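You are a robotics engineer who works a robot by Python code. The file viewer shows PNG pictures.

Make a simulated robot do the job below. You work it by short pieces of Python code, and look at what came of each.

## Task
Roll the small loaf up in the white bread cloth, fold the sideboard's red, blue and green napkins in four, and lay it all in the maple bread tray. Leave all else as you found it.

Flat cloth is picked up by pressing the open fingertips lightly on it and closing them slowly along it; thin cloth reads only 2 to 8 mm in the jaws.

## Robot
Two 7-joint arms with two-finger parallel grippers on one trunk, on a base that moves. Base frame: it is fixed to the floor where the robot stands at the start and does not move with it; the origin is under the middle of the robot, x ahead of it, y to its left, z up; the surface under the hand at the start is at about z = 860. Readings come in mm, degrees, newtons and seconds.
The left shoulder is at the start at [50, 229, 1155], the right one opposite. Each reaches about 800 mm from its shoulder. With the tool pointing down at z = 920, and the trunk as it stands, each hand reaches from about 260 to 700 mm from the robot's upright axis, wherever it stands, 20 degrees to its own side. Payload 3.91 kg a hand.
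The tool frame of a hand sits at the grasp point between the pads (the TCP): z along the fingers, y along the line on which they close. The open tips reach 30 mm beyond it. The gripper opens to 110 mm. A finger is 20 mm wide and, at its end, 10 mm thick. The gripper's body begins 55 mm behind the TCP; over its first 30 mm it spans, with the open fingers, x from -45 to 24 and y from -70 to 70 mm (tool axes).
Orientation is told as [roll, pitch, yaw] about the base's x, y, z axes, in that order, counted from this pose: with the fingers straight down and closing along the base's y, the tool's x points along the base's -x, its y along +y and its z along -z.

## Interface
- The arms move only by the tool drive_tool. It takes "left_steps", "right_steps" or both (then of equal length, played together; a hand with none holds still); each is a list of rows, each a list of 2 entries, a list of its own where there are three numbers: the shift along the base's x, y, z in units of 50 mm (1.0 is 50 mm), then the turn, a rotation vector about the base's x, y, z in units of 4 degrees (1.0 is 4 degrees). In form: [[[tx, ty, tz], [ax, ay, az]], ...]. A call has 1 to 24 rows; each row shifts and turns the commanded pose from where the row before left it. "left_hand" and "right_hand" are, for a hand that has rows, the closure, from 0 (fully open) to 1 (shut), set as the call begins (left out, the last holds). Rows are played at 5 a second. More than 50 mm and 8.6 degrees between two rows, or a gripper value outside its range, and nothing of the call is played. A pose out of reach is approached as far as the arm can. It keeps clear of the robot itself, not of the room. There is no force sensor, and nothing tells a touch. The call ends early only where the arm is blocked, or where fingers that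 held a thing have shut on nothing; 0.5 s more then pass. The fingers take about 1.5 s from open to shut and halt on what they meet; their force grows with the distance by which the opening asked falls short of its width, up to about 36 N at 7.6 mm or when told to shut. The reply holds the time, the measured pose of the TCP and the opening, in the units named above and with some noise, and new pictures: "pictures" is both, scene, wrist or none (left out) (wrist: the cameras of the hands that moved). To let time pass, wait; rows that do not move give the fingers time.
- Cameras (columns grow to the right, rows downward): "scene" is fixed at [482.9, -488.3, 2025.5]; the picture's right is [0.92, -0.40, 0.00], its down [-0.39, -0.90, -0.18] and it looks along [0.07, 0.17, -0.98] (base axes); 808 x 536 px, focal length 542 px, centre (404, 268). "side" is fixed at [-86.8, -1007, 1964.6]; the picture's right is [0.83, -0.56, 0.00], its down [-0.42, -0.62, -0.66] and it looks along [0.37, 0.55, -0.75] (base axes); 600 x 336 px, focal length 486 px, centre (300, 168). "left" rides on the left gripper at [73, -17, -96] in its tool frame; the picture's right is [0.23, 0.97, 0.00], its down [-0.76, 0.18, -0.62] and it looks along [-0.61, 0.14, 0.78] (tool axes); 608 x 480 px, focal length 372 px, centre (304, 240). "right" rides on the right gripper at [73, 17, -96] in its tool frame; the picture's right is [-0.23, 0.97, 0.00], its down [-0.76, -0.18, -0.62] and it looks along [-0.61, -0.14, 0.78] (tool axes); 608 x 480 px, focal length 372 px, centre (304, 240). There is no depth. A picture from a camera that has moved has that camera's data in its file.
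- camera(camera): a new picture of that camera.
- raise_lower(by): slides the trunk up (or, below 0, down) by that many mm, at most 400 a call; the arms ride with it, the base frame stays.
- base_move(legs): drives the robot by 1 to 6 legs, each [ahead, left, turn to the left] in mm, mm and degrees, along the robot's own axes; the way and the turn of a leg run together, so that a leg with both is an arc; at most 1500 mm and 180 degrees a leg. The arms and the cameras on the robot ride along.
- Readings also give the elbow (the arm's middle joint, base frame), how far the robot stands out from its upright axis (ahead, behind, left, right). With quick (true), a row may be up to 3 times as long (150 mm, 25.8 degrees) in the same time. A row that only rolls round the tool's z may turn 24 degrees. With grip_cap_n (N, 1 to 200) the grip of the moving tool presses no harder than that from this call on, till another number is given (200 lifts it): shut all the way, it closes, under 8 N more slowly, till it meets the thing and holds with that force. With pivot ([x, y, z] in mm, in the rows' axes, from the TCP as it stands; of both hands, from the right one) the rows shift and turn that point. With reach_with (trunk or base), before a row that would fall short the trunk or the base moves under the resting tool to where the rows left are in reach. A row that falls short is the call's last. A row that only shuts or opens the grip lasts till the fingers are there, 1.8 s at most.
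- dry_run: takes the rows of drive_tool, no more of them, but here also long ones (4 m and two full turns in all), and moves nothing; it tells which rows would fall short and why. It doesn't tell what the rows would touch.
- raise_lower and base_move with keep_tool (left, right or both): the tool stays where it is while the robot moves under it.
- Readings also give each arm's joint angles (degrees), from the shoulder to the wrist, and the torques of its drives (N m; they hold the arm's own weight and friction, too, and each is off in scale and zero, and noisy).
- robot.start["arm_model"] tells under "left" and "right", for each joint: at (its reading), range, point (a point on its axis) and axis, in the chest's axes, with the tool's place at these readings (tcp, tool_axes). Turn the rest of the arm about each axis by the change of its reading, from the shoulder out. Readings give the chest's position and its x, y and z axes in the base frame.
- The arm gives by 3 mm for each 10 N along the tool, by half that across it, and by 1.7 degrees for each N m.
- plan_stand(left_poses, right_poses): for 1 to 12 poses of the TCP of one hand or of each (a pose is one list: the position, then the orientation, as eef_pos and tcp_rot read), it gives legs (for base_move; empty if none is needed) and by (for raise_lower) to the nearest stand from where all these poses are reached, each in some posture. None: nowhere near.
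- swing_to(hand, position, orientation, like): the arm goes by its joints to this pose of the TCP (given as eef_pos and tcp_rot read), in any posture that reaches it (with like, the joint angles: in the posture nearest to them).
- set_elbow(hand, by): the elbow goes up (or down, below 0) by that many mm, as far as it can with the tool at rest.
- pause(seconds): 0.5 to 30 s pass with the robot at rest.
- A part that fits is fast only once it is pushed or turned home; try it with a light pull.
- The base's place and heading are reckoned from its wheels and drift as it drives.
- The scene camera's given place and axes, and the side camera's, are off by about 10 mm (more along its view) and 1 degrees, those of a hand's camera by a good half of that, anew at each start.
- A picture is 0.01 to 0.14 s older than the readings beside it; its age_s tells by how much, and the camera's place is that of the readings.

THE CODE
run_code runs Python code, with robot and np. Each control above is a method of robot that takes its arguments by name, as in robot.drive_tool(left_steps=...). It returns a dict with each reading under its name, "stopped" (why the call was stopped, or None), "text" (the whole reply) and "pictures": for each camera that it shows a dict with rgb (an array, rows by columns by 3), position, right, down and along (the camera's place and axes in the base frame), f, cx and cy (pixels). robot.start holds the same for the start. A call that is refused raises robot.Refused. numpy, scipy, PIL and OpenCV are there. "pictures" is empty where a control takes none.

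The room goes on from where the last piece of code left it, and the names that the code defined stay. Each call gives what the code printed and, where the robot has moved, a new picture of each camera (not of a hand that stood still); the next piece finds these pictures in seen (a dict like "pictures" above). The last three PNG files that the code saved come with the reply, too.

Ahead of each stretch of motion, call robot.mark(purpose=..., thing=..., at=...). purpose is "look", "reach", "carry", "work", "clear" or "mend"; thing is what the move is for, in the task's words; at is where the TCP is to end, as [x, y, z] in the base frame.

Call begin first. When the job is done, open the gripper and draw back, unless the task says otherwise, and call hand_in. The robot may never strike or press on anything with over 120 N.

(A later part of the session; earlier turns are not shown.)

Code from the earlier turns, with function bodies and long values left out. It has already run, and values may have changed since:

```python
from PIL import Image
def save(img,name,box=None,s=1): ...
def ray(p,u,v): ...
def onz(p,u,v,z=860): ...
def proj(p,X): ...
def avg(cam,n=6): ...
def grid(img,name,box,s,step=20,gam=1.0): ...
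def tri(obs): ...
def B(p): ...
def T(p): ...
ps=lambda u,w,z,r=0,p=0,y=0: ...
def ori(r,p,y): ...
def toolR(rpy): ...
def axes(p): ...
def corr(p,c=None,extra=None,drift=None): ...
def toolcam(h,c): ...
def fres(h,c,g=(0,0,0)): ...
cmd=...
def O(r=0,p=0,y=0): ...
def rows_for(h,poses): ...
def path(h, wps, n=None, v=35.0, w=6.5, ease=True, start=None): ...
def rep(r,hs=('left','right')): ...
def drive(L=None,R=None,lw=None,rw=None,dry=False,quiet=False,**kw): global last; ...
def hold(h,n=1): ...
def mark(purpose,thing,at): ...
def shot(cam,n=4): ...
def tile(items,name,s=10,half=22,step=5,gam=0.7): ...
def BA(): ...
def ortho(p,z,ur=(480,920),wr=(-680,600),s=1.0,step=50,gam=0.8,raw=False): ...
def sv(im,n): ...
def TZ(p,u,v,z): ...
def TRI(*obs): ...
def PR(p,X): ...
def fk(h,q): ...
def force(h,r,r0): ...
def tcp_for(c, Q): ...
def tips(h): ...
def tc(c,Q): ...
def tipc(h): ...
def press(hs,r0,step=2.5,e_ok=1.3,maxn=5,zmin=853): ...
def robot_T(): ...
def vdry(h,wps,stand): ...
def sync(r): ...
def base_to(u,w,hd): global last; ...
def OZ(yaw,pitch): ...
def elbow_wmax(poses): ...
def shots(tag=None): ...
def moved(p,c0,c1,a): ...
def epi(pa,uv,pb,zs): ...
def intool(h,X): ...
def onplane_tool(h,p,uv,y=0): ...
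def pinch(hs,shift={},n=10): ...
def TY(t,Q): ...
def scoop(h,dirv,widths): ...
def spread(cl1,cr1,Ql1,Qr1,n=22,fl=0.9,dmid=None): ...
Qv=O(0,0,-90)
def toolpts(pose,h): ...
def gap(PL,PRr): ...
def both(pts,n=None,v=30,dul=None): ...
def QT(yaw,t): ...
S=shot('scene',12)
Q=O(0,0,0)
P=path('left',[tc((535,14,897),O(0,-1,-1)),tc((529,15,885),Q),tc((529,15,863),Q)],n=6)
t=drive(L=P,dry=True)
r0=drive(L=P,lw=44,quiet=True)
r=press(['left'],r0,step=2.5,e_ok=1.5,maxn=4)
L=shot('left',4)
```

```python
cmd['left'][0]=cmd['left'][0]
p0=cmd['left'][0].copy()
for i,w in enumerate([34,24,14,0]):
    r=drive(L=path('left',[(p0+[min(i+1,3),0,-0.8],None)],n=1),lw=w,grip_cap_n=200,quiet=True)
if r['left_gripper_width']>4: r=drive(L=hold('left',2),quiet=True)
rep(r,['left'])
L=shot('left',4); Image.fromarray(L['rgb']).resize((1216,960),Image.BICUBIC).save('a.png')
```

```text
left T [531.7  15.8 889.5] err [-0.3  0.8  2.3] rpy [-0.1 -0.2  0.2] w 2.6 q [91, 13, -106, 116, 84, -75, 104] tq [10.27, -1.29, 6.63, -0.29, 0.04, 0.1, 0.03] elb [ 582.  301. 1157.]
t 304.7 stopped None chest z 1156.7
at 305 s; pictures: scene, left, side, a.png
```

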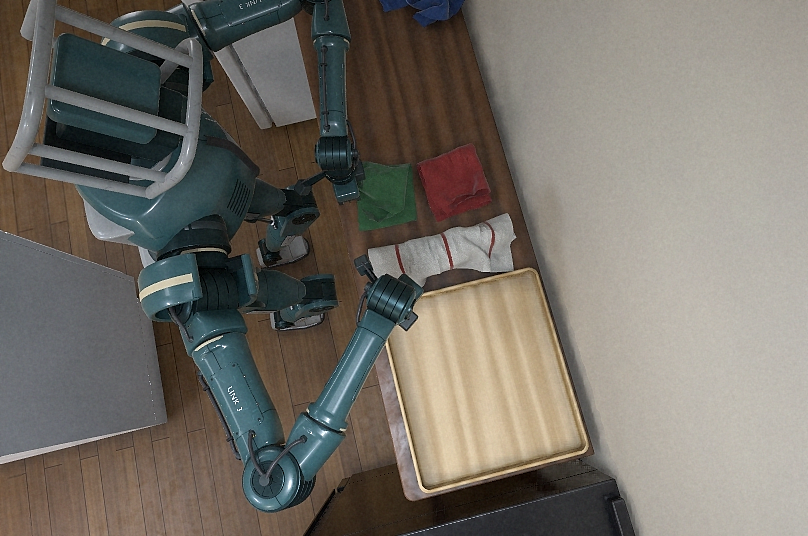

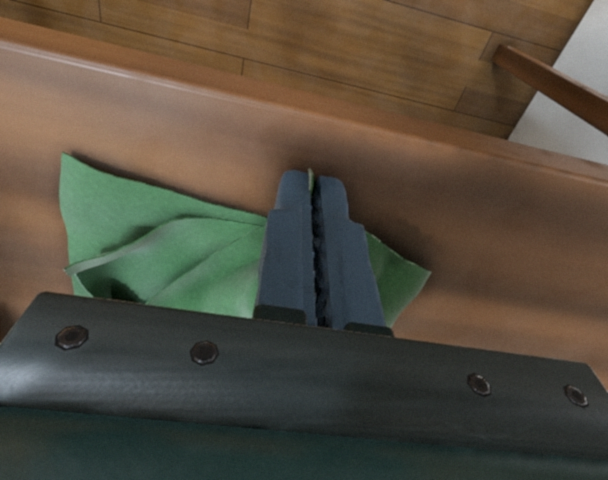

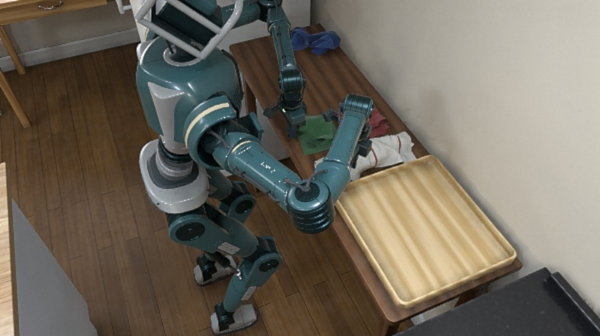

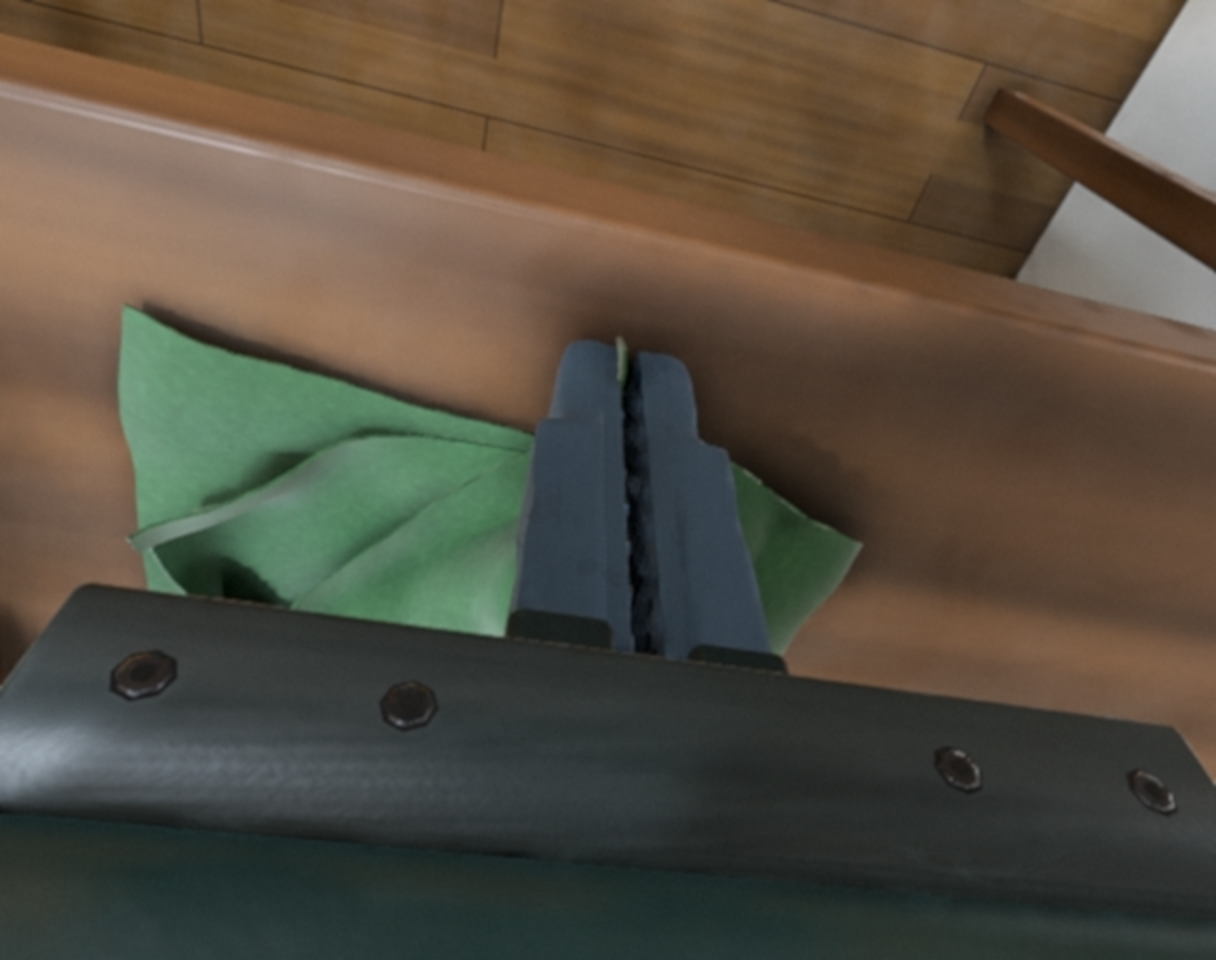

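```python
P=path('left',[tc((536,10,885),O(0,0,3)),tc((545,-25,903),O(0,0,16)),tc((546,-56,898),O(0,0,28)),tc((541,-63,876),O(0,0,30))],n=11)
t=drive(L=P,dry=True); print(t)
if t.startswith('every'):
    mark('mend','green napkin',P[-1][0])
    r=drive(L=P)
    L=shot('left',8); S=shot('scene',12); D=shot('side',10)
    sv(ortho(S,868,(490,720),(-120,140),4,20,0.6),'a.png')
    Image.fromarray(L['rgb']).resize((1216,960),Image.BICUBIC).save('b.png')
```

```text
every row is in reach
left T [540.5 -62.3 906.2] err [-0.5  0.7  0.2] rpy [ 0.  -0.2 29.7] w 2.4 q [93, -1, -103, 102, 90, -77, 132] tq [11.14, -0.41, 7.46, -0.77, -0.03, 0.07, -0.02] elb [ 583.  227. 1165.]
t 307.4 stopped None chest z 1152.6
at 307 s; pictures: scene, left, side, a.png, b.png
```

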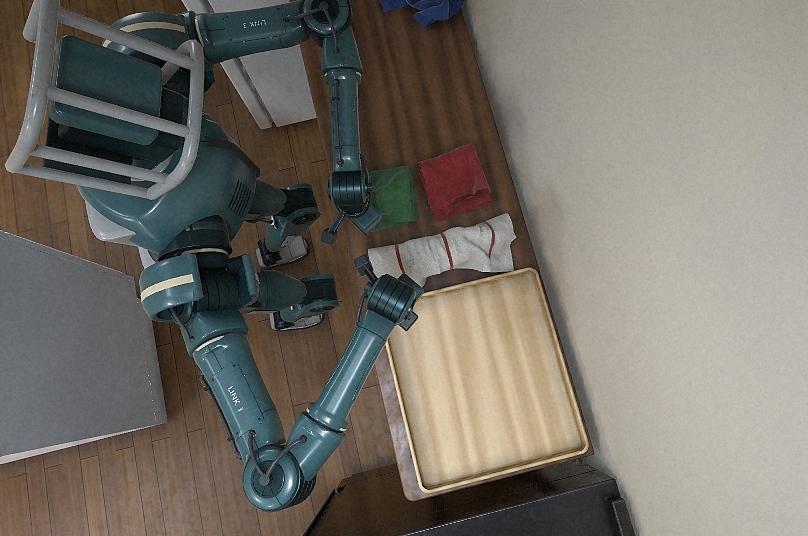

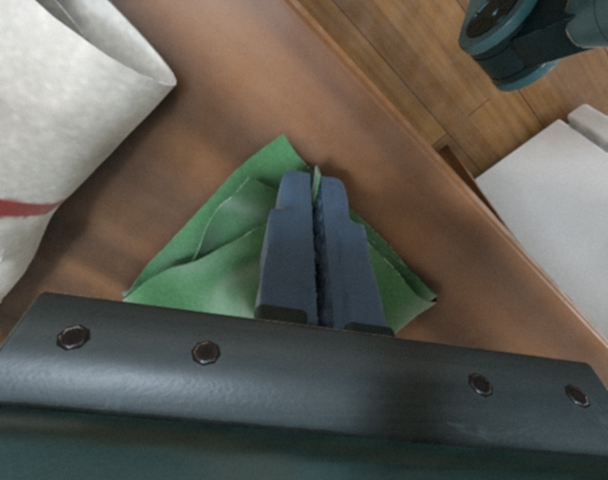

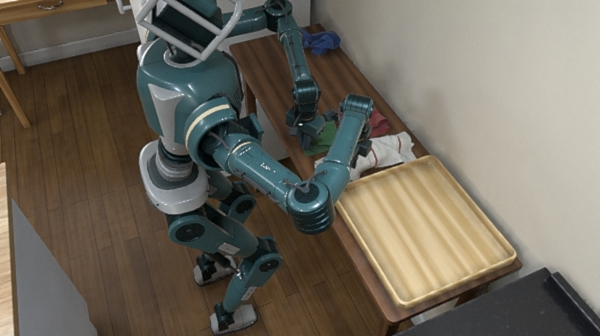

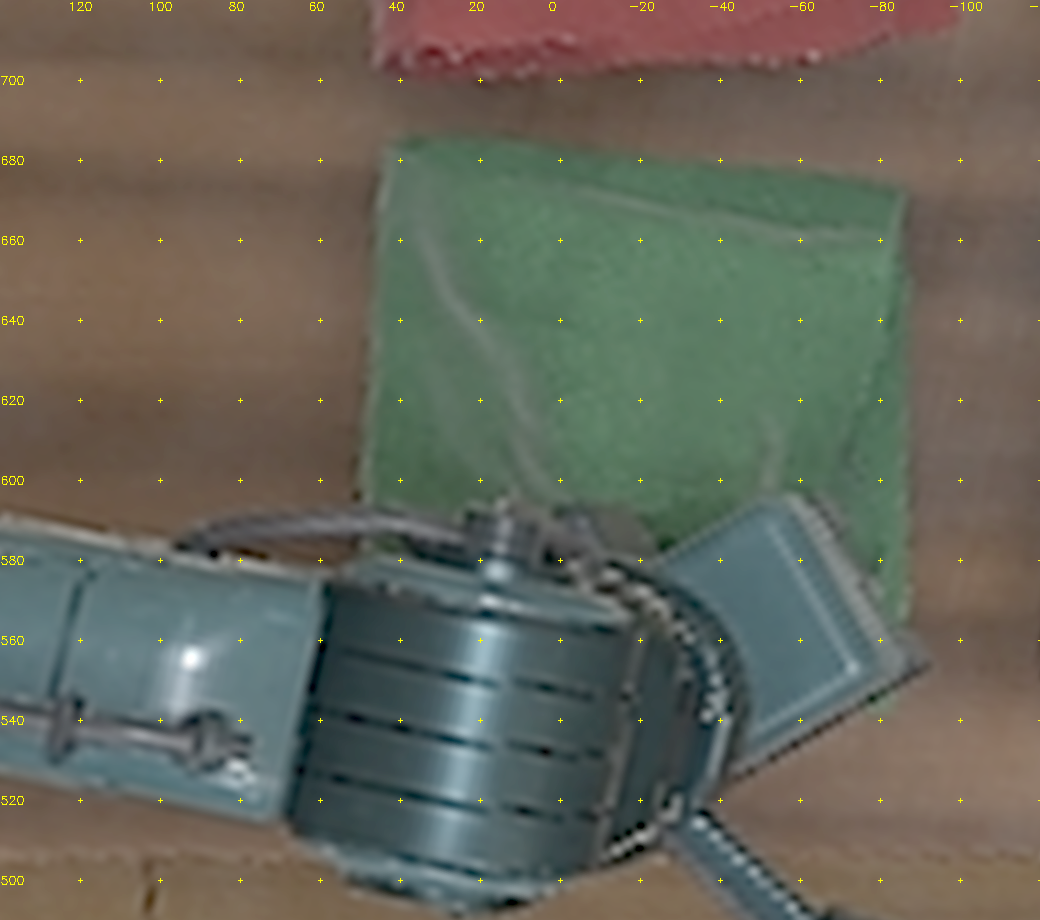

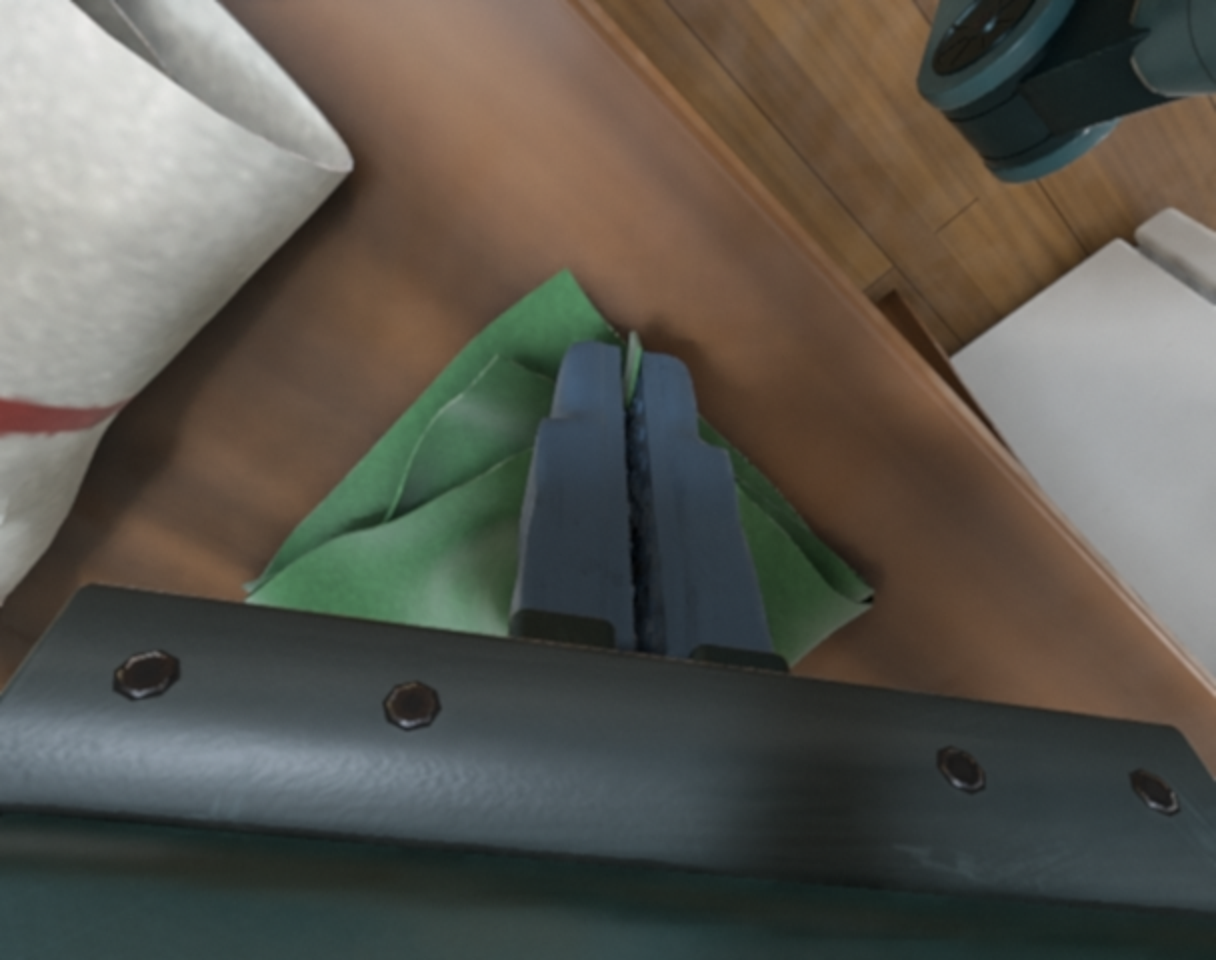

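```python
print(TZ(L,284,134,864))
Q=O(0,0,30)
r=drive(L=path('left',[tc((546,-73,869),Q)],n=2),quiet=True)
mark('clear','green napkin',tc((585,0,935),O(0,0,0))[0])
r=drive(L=hold('left',1),lw=24,quiet=True)
P=path('left',[tc((544,-74,895),Q),tc((560,-50,925),O(0,0,18)),tc((590,-15,925),O(0,0,0))],n=8)
r=drive(L=P)
L=shot('left',8); S=shot('scene',12); D=shot('side',10)
sv(ortho(S,868,(490,720),(-120,140),4,20,0.6),'a.png')
Image.fromarray(L['rgb']).resize((1216,960),Image.BICUBIC).save('b.png')
sv(ortho(L,870,(490,720),(-120,100),4.5,10,0.8),'c.png')
```

```text
[532.68697758 -82.47505162 864.        ]
left T [589.8 -13.8 956.2] err [-0.2  1.2  1.2] rpy [-0.  -0.2  0.1] w 23.5 q [97, 9, -98, 102, 95, -82, 93] tq [12.59, -1.05, 7.52, -1.45, 0.13, -0.15, 0.05] elb [ 581.  284. 1186.]
t 311.0 stopped None chest z 1152.5
at 311 s; pictures: scene, left, side, a.png, b.png, c.png
```

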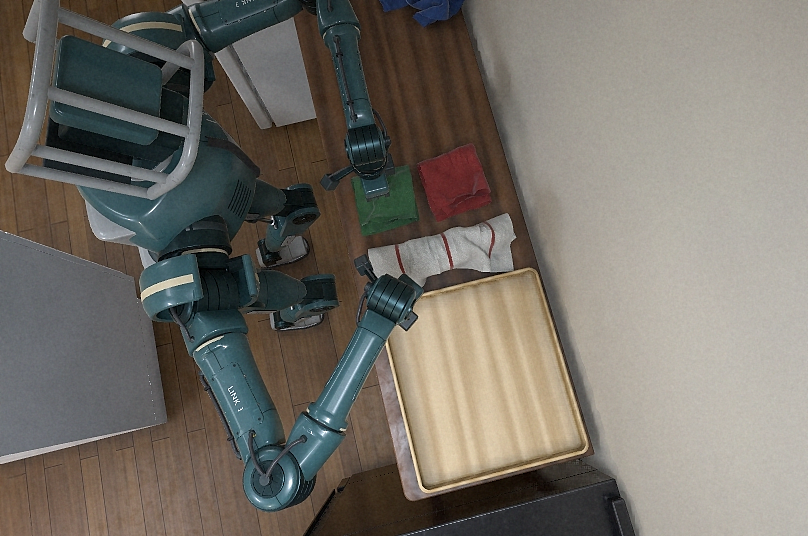

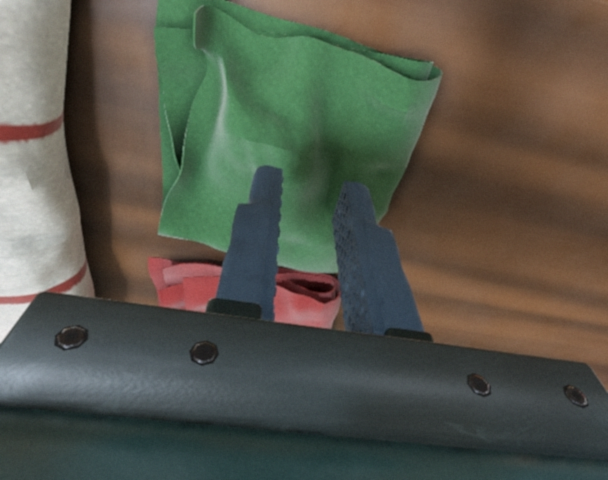

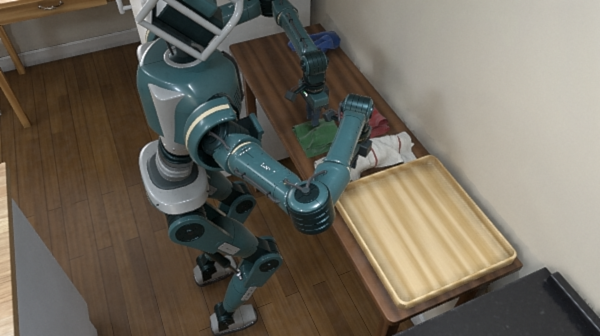

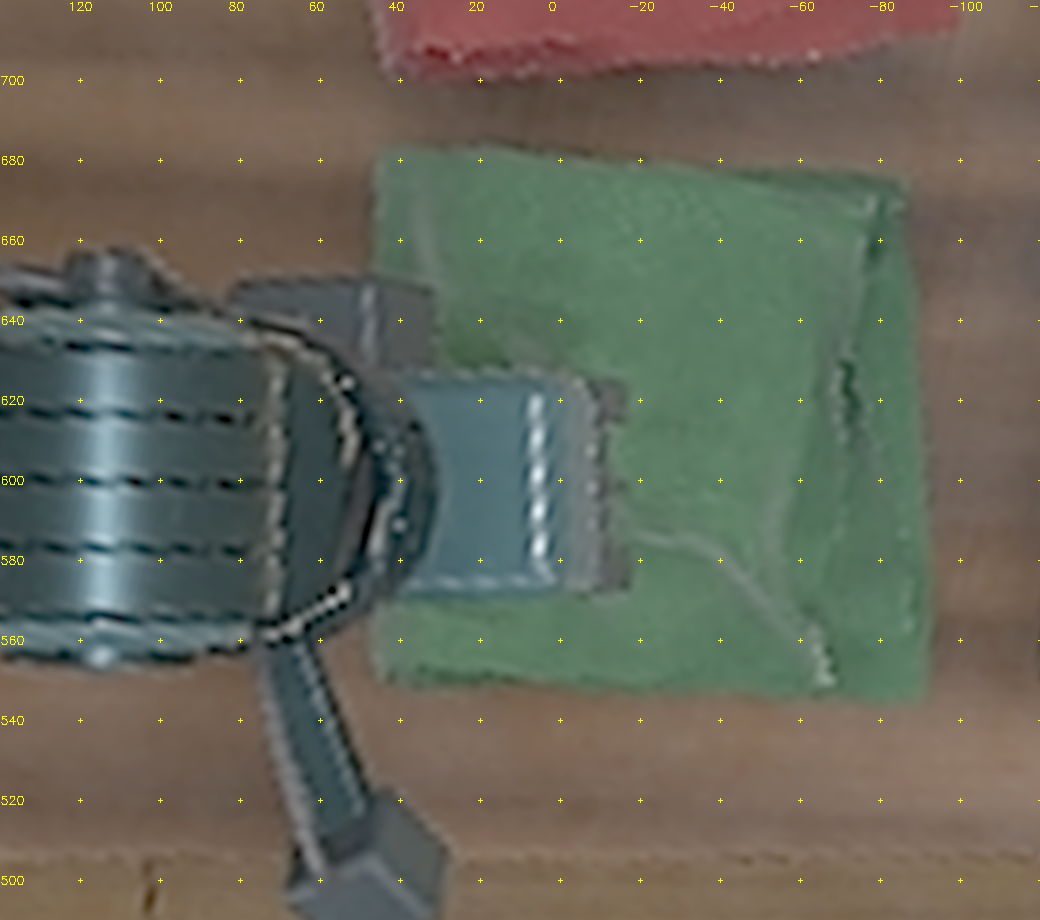

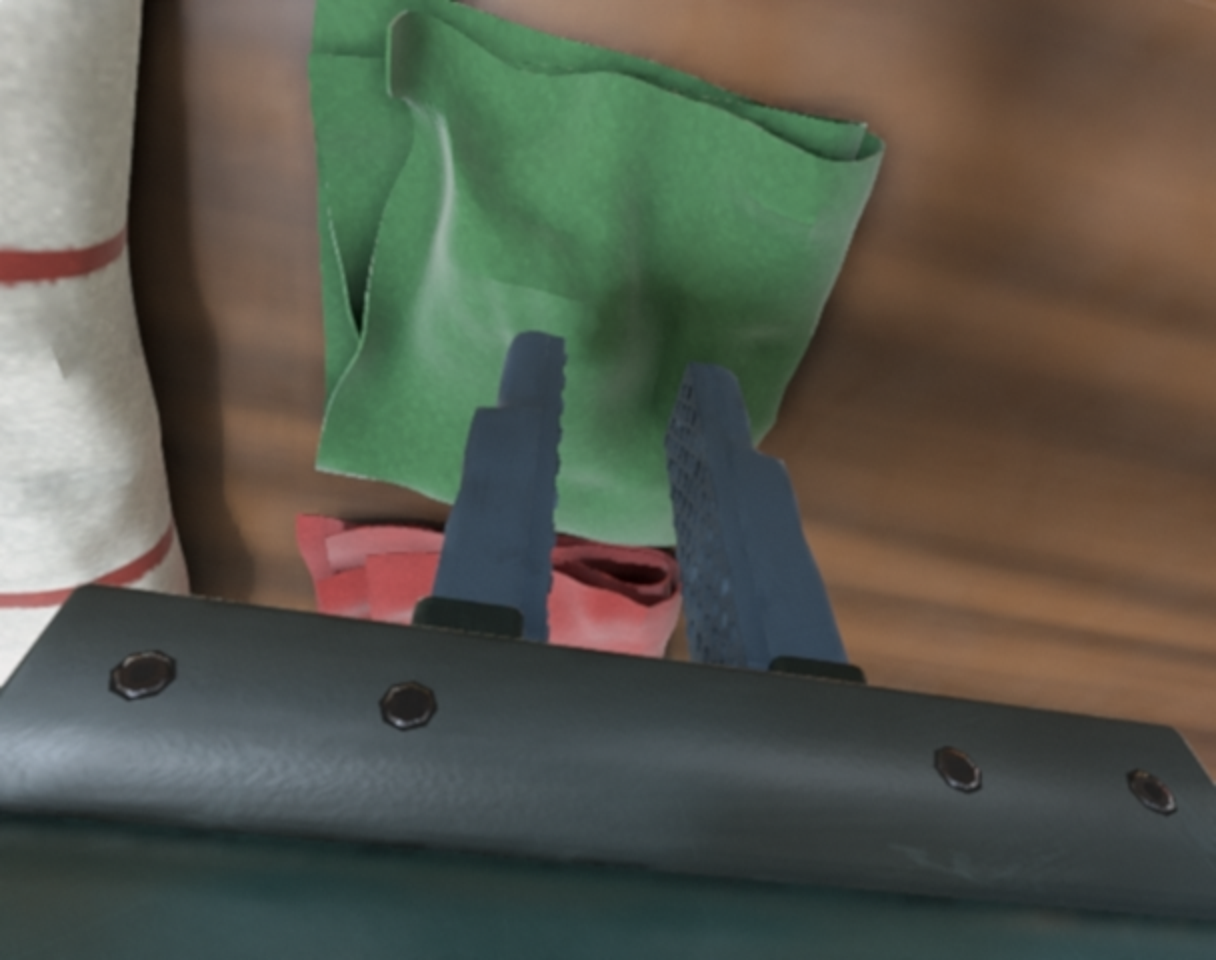

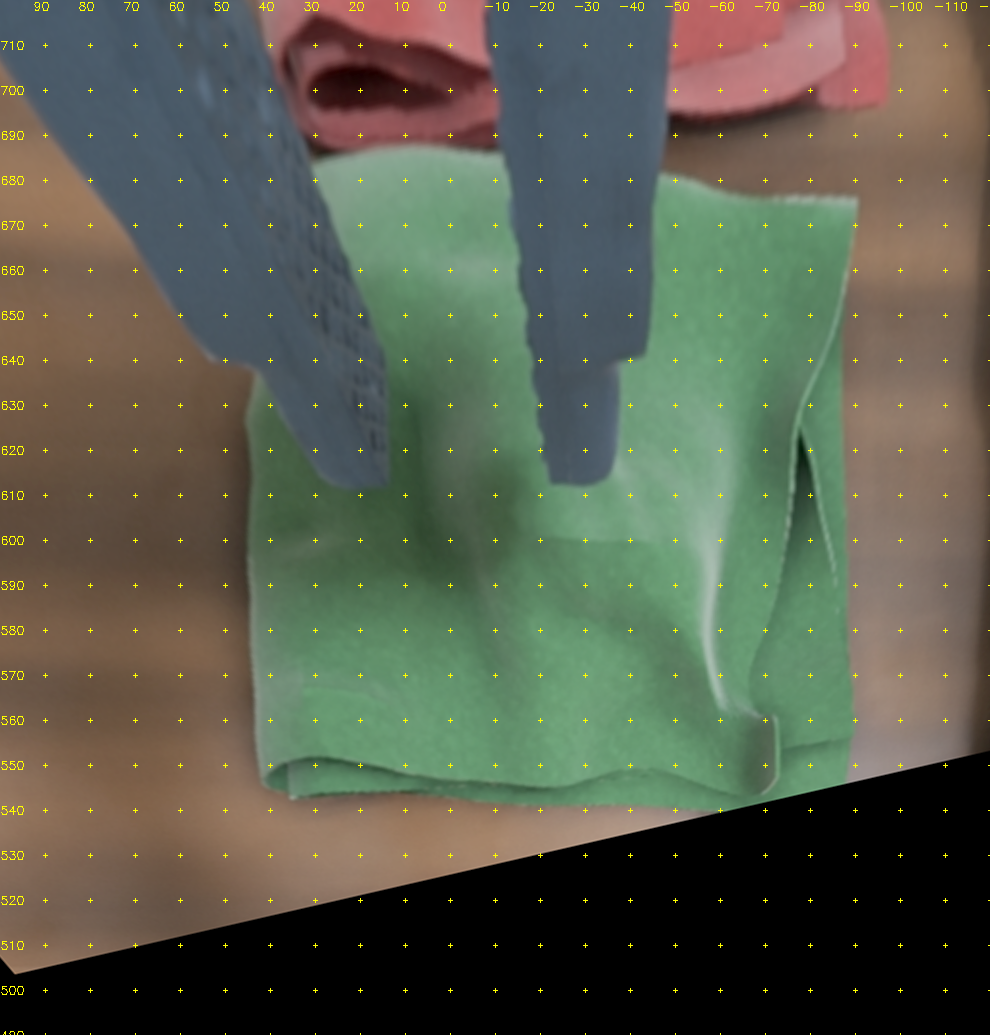

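```python
for L_,R2 in (([tc((486,320,1048),TY(-6,Qv)),tc((715,320,972),Qv),tc((570,330,873),TY(-8,Qv))],[tc((486,80,1066),TY(-6,Qv)),tc((715,80,990),Qv),tc((572,90,877),TY(-24,Qv))]),):
    print(elbow_wmax(L_))
    print(robot.dry_run(left_steps=rows_for('left',[tc((560,320,1128),Qv)]+L_),right_steps=rows_for('right',[tc((560,80,1145),Qv)]+R2))['text'])
Q=O(0,0,0)
P=path('left',[tc((630,150,955),Q),tc((710,400,950),Q),tc((728,462,915),Q)],v=45)
print(len(P),drive(L=P,dry=True),elbow_wmax(P))
```

```text
562
every row is in reach
15 every row is in reach 521
at 311 s; pictures: scene, side
```

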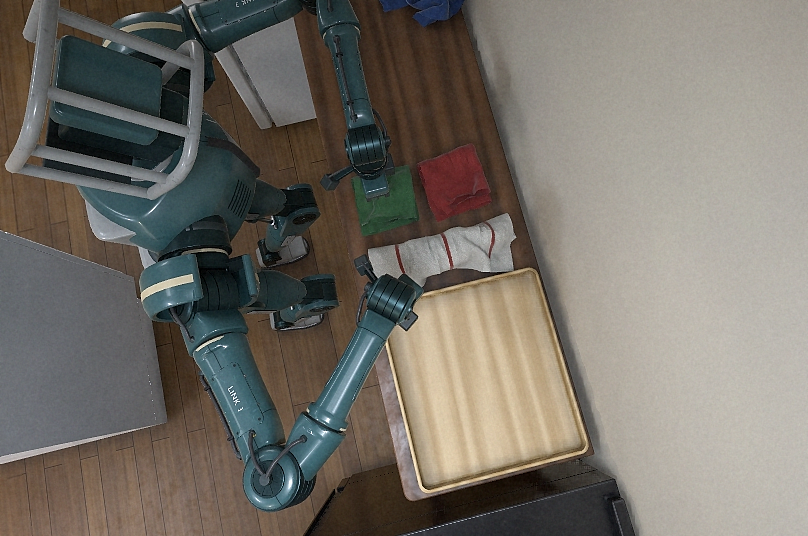

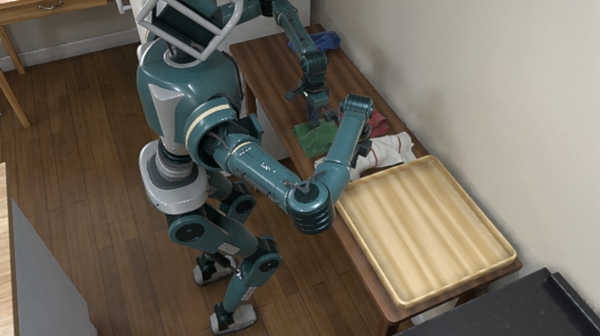

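```python
mark('reach','blue napkin',tc((735,465,860),Q)[0])
r=drive(L=P,lw=44)
L=shot('left',8)
Image.fromarray(L['rgb']).resize((1216,960),Image.BICUBIC).save('a.png')
sv(ortho(L,863,(680,900),(350,580),4.2,20,0.8),'b.png')
```

```text
left T [728.  463.3 946.3] err [0.  1.3 1.3] rpy [-0.1  0.1  0.1] w 43.4 q [95, 63, -100, 78, 94, -85, 15] tq [11.69, -1.45, 7.42, -0.48, 0.02, -0.02, 0.07] elb [ 434.  520. 1162.]
t 314.6 stopped None chest z 1152.1
at 315 s; pictures: scene, left, side, a.png, b.png
```

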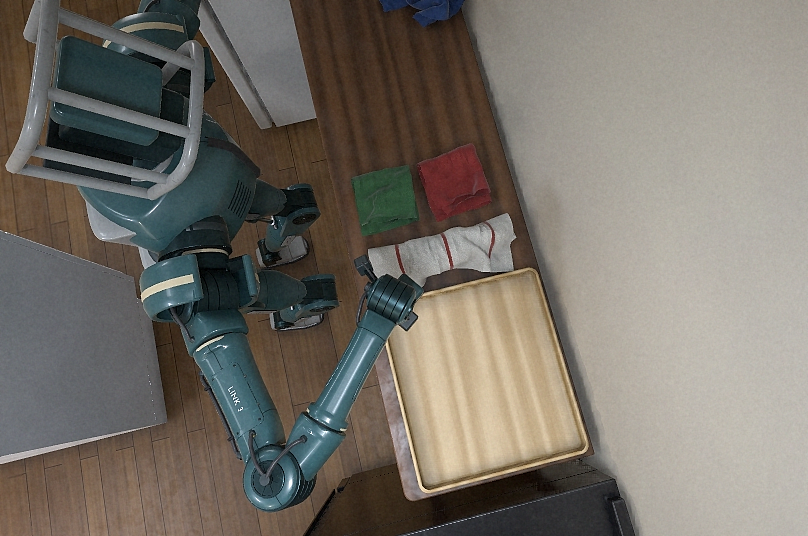

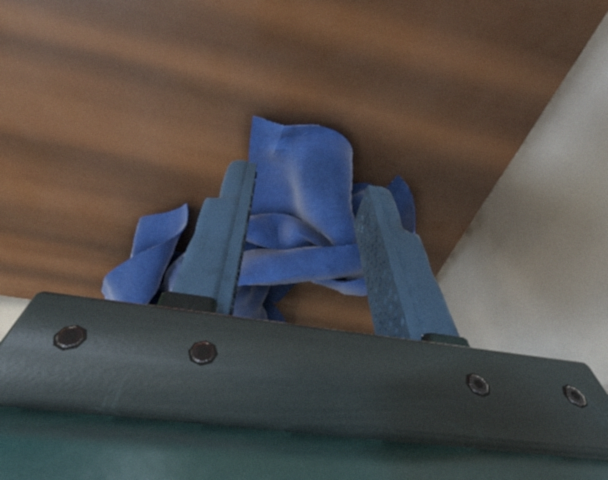

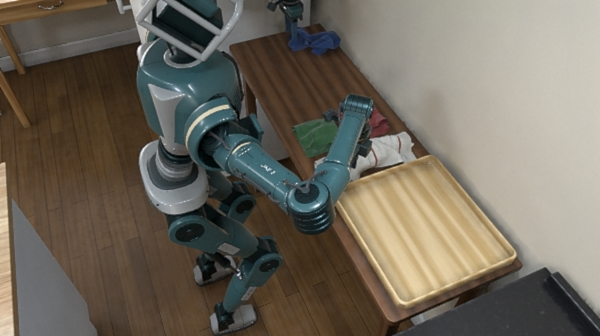

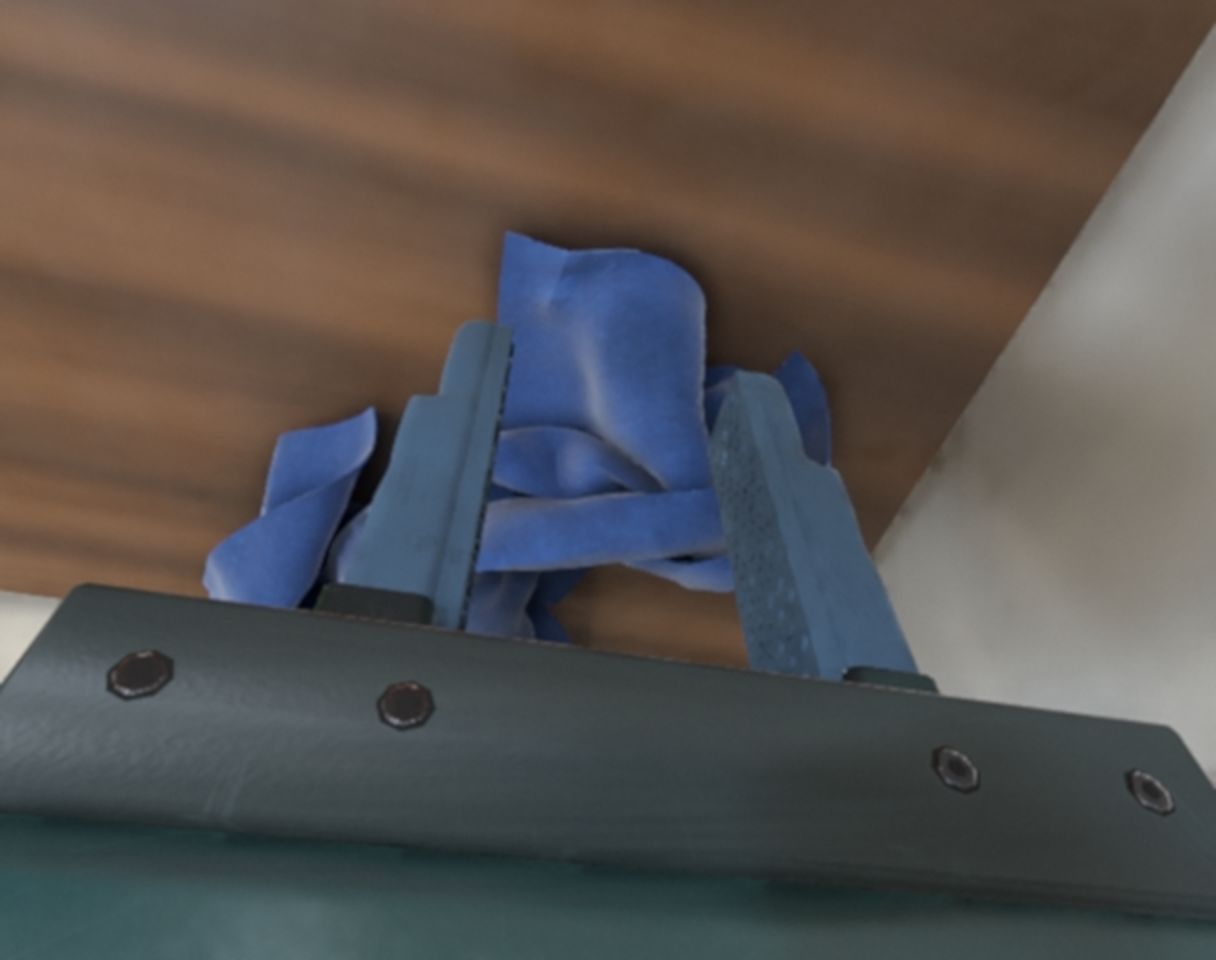

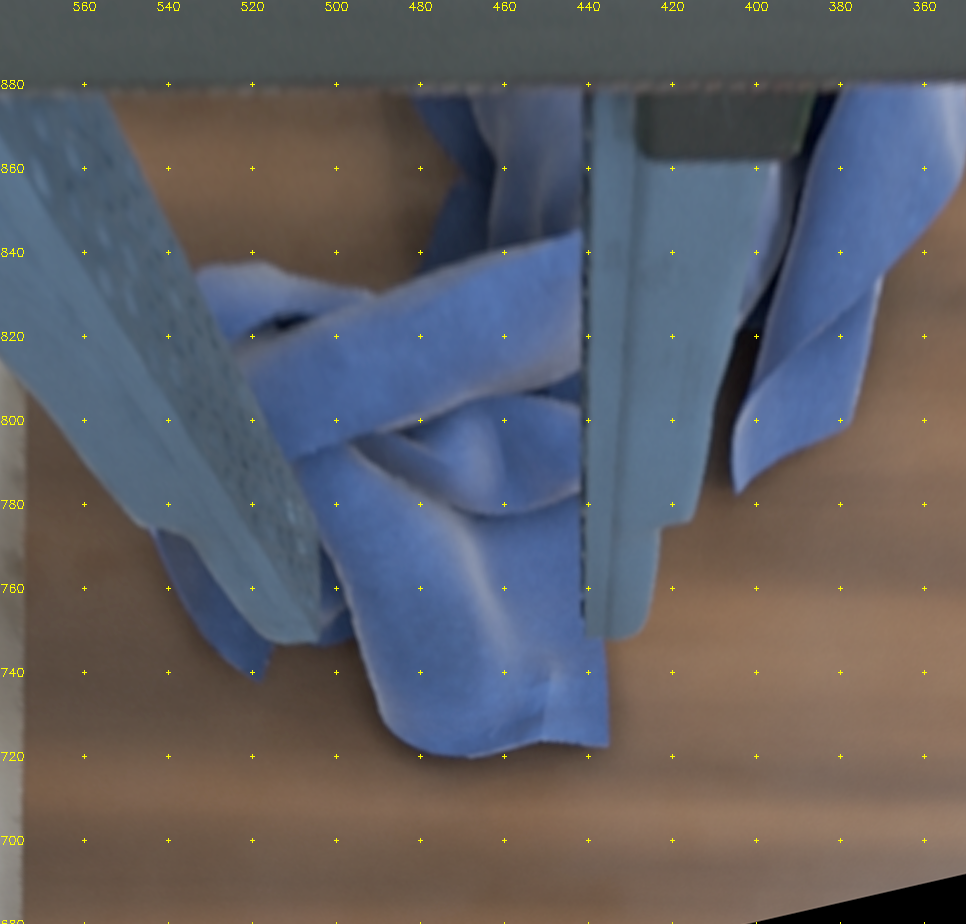

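```python
Q=O(0,0,45)
P=path('left',[tc((731,446,898),O(0,0,38)),tc((731,444,882),Q),tc((731,444,863),Q)],n=9)
t=drive(L=P,dry=True); print(t,elbow_wmax(P))
mark('reach','blue napkin',P[-1][0])
r0=drive(L=P,lw=44,quiet=True)
r=press(['left'],r0,step=2.5,e_ok=1.5,maxn=4)
L=shot('left',4); Image.fromarray(L['rgb']).resize((1216,960),Image.BICUBIC).save('a.png')
```

```text
every row is in reach 520
left tip z 860.5 F [-2.7  0.   3. ] err [0.6 0.9 0.7]
left tip z 858.0 F [-2.1  0.1  2.3] err [0.3 0.6 1.1]
left tip z 855.5 F [-1.6  0.5  3.4] err [0.5 0.8 2. ]
at 319 s; pictures: scene, left, side, a.png
```

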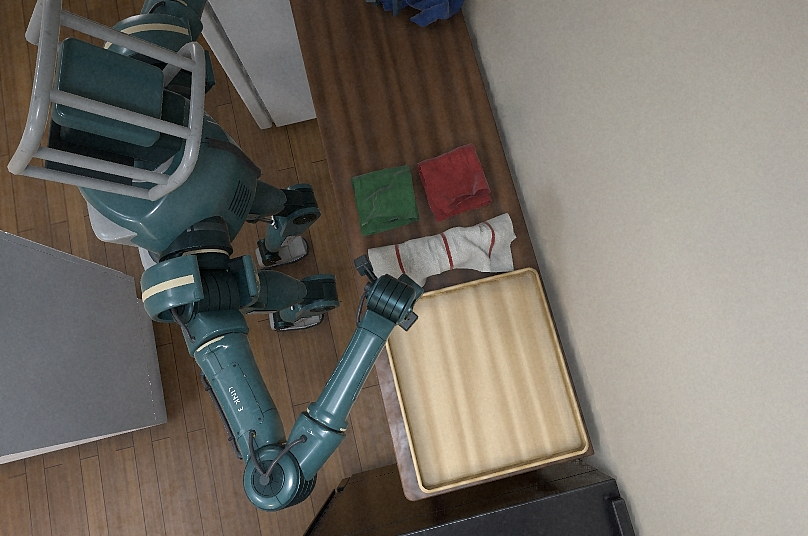

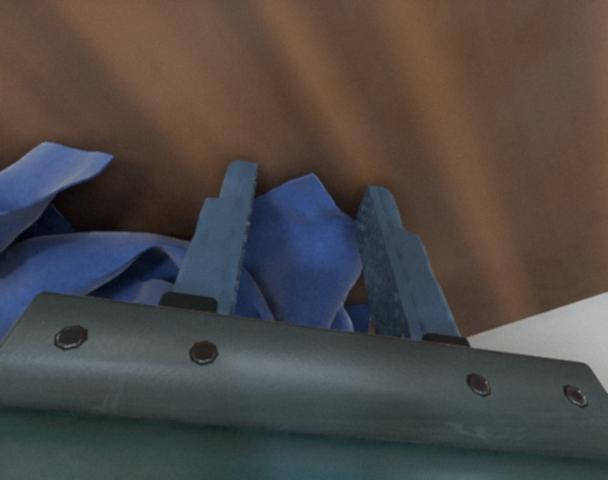

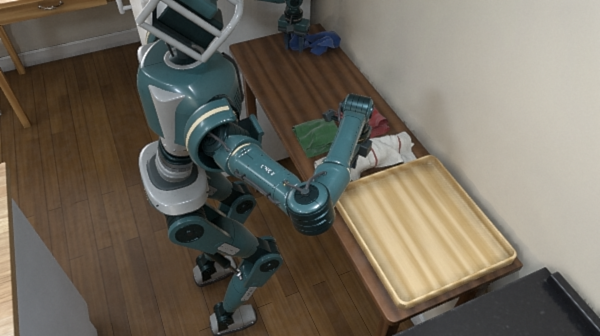

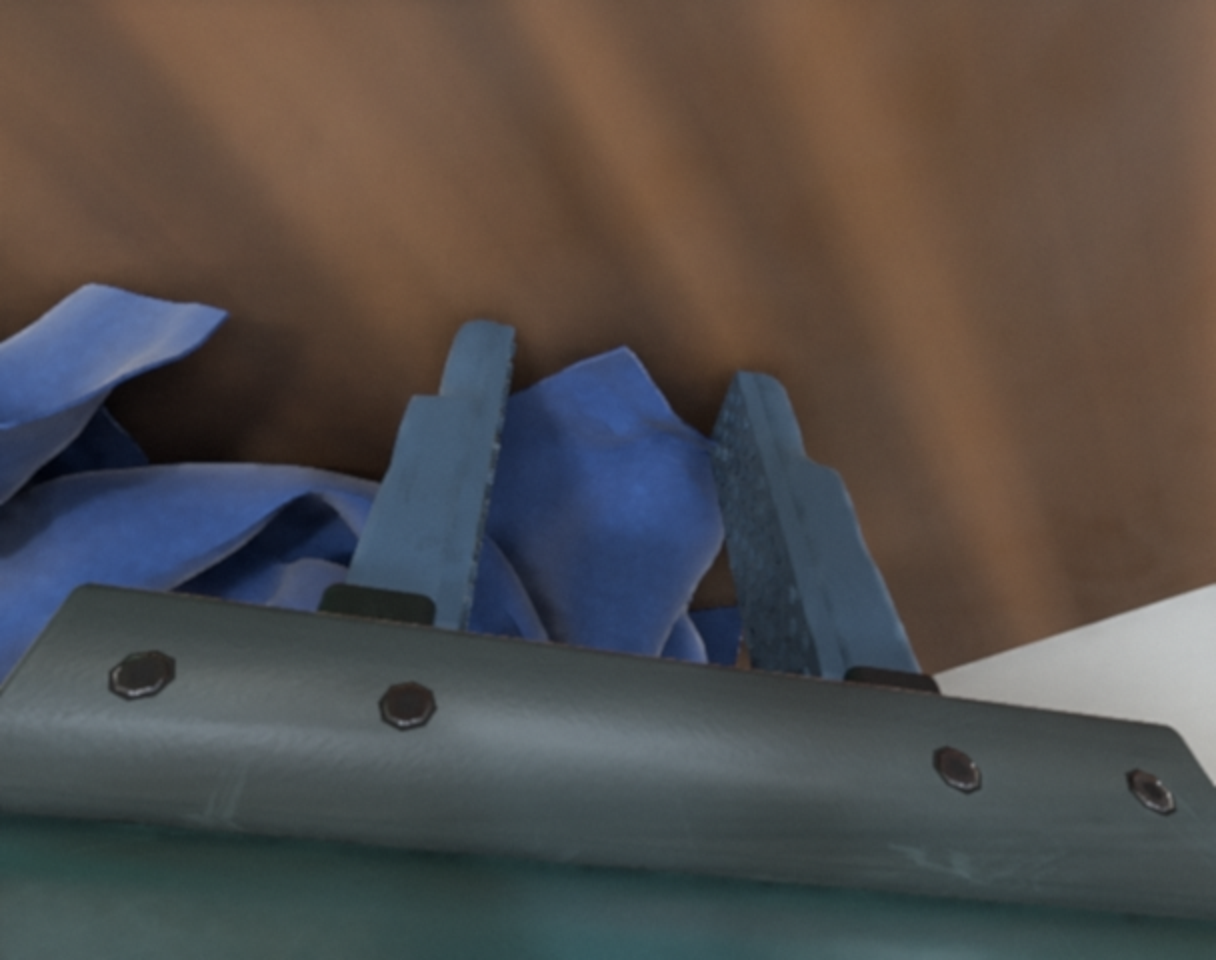

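```python
p0=cmd['left'][0].copy()
for i,w in enumerate([30,16,0]):
    k=min(2*(i+1),4.5)/1.414
    r=drive(L=path('left',[(p0+[k,k,-0.8],None)],n=1),lw=w,grip_cap_n=200,quiet=True)
if r['left_gripper_width']>4: r=drive(L=hold('left',2),quiet=True)
rep(r,['left'])
L=shot('left',4); Image.fromarray(L['rgb']).resize((1216,960),Image.BICUBIC).save('a.png')
```

```text
left T [735.1 447.7 887.2] err [1.  0.5 2.5] rpy [-0.3  0.  45.1] w 1.9 q [90, 60, -104, 76, 94, -77, 61] tq [10.16, -0.48, 6.68, -1.35, 0.07, -0.07, -0.01] elb [ 448.  512. 1144.]
t 320.8 stopped None chest z 1148.2
at 321 s; pictures: scene, left, side, a.png
```

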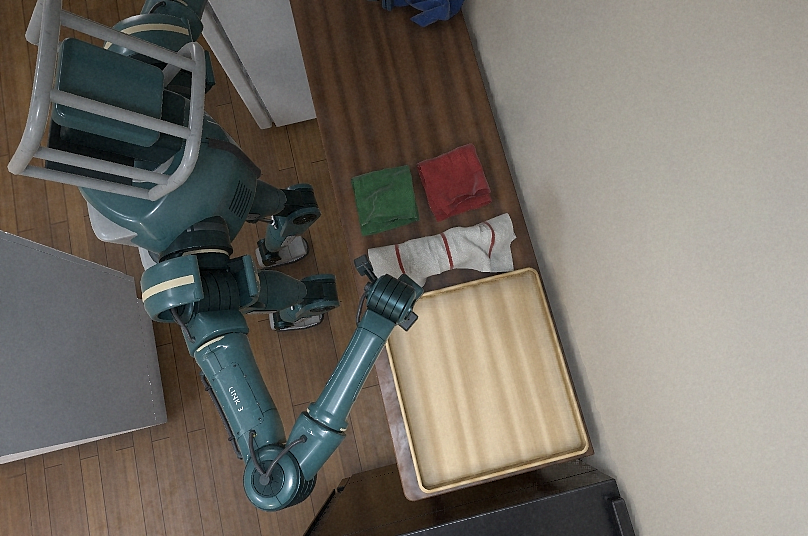

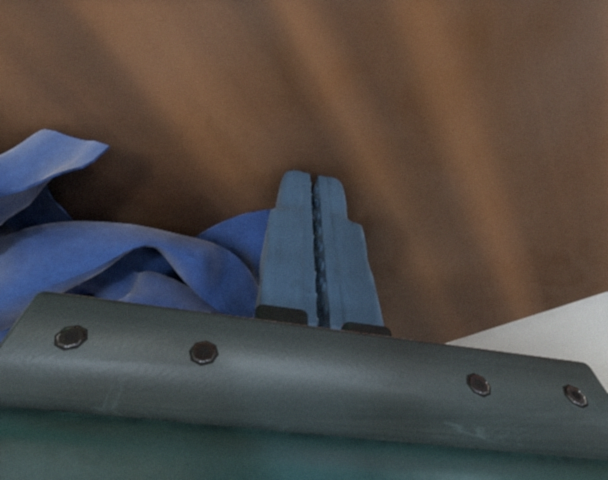

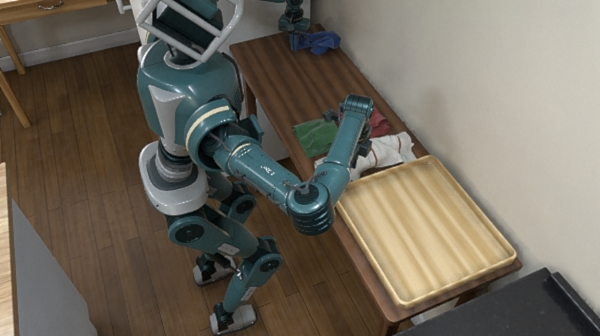

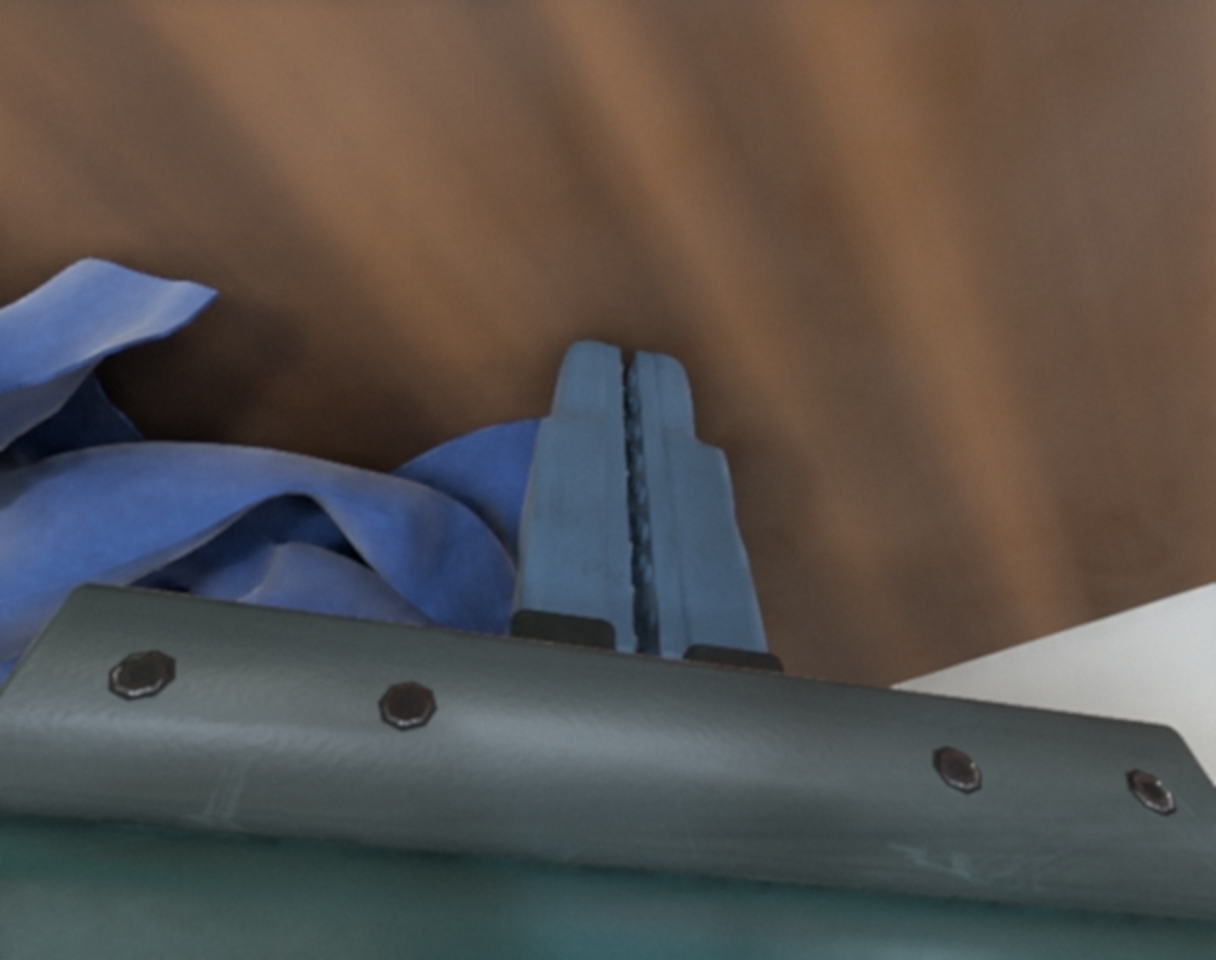

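```python
c=tipc('left')
P=path('left',[tc(c+[-2,-4,50],O(0,0,48))],n=3)
mark('work','blue napkin',tc((660,190,1250),O(0,0,80))[0])
r=drive(L=P)
L=shot('left',4); D=shot('side',8)
Image.fromarray(L['rgb']).resize((1216,960),Image.BICUBIC).save('a.png')
grid(D['rgb'],'b.png',(260,0,360,70),10,10,0.8)
```

```text
left T [732.4 444.1 936. ] err [0.2 0.9 1.3] rpy [-0.1  0.  47.8] w 1.7 q [94, 61, -102, 79, 94, -82, 65] tq [11.42, -2.07, 7.65, -1.37, 0.15, -0.07, -0.03] elb [ 442.  515. 1163.]
t 321.9 stopped None chest z 1154.7
at 322 s; pictures: scene, left, side, a.png, b.png
```

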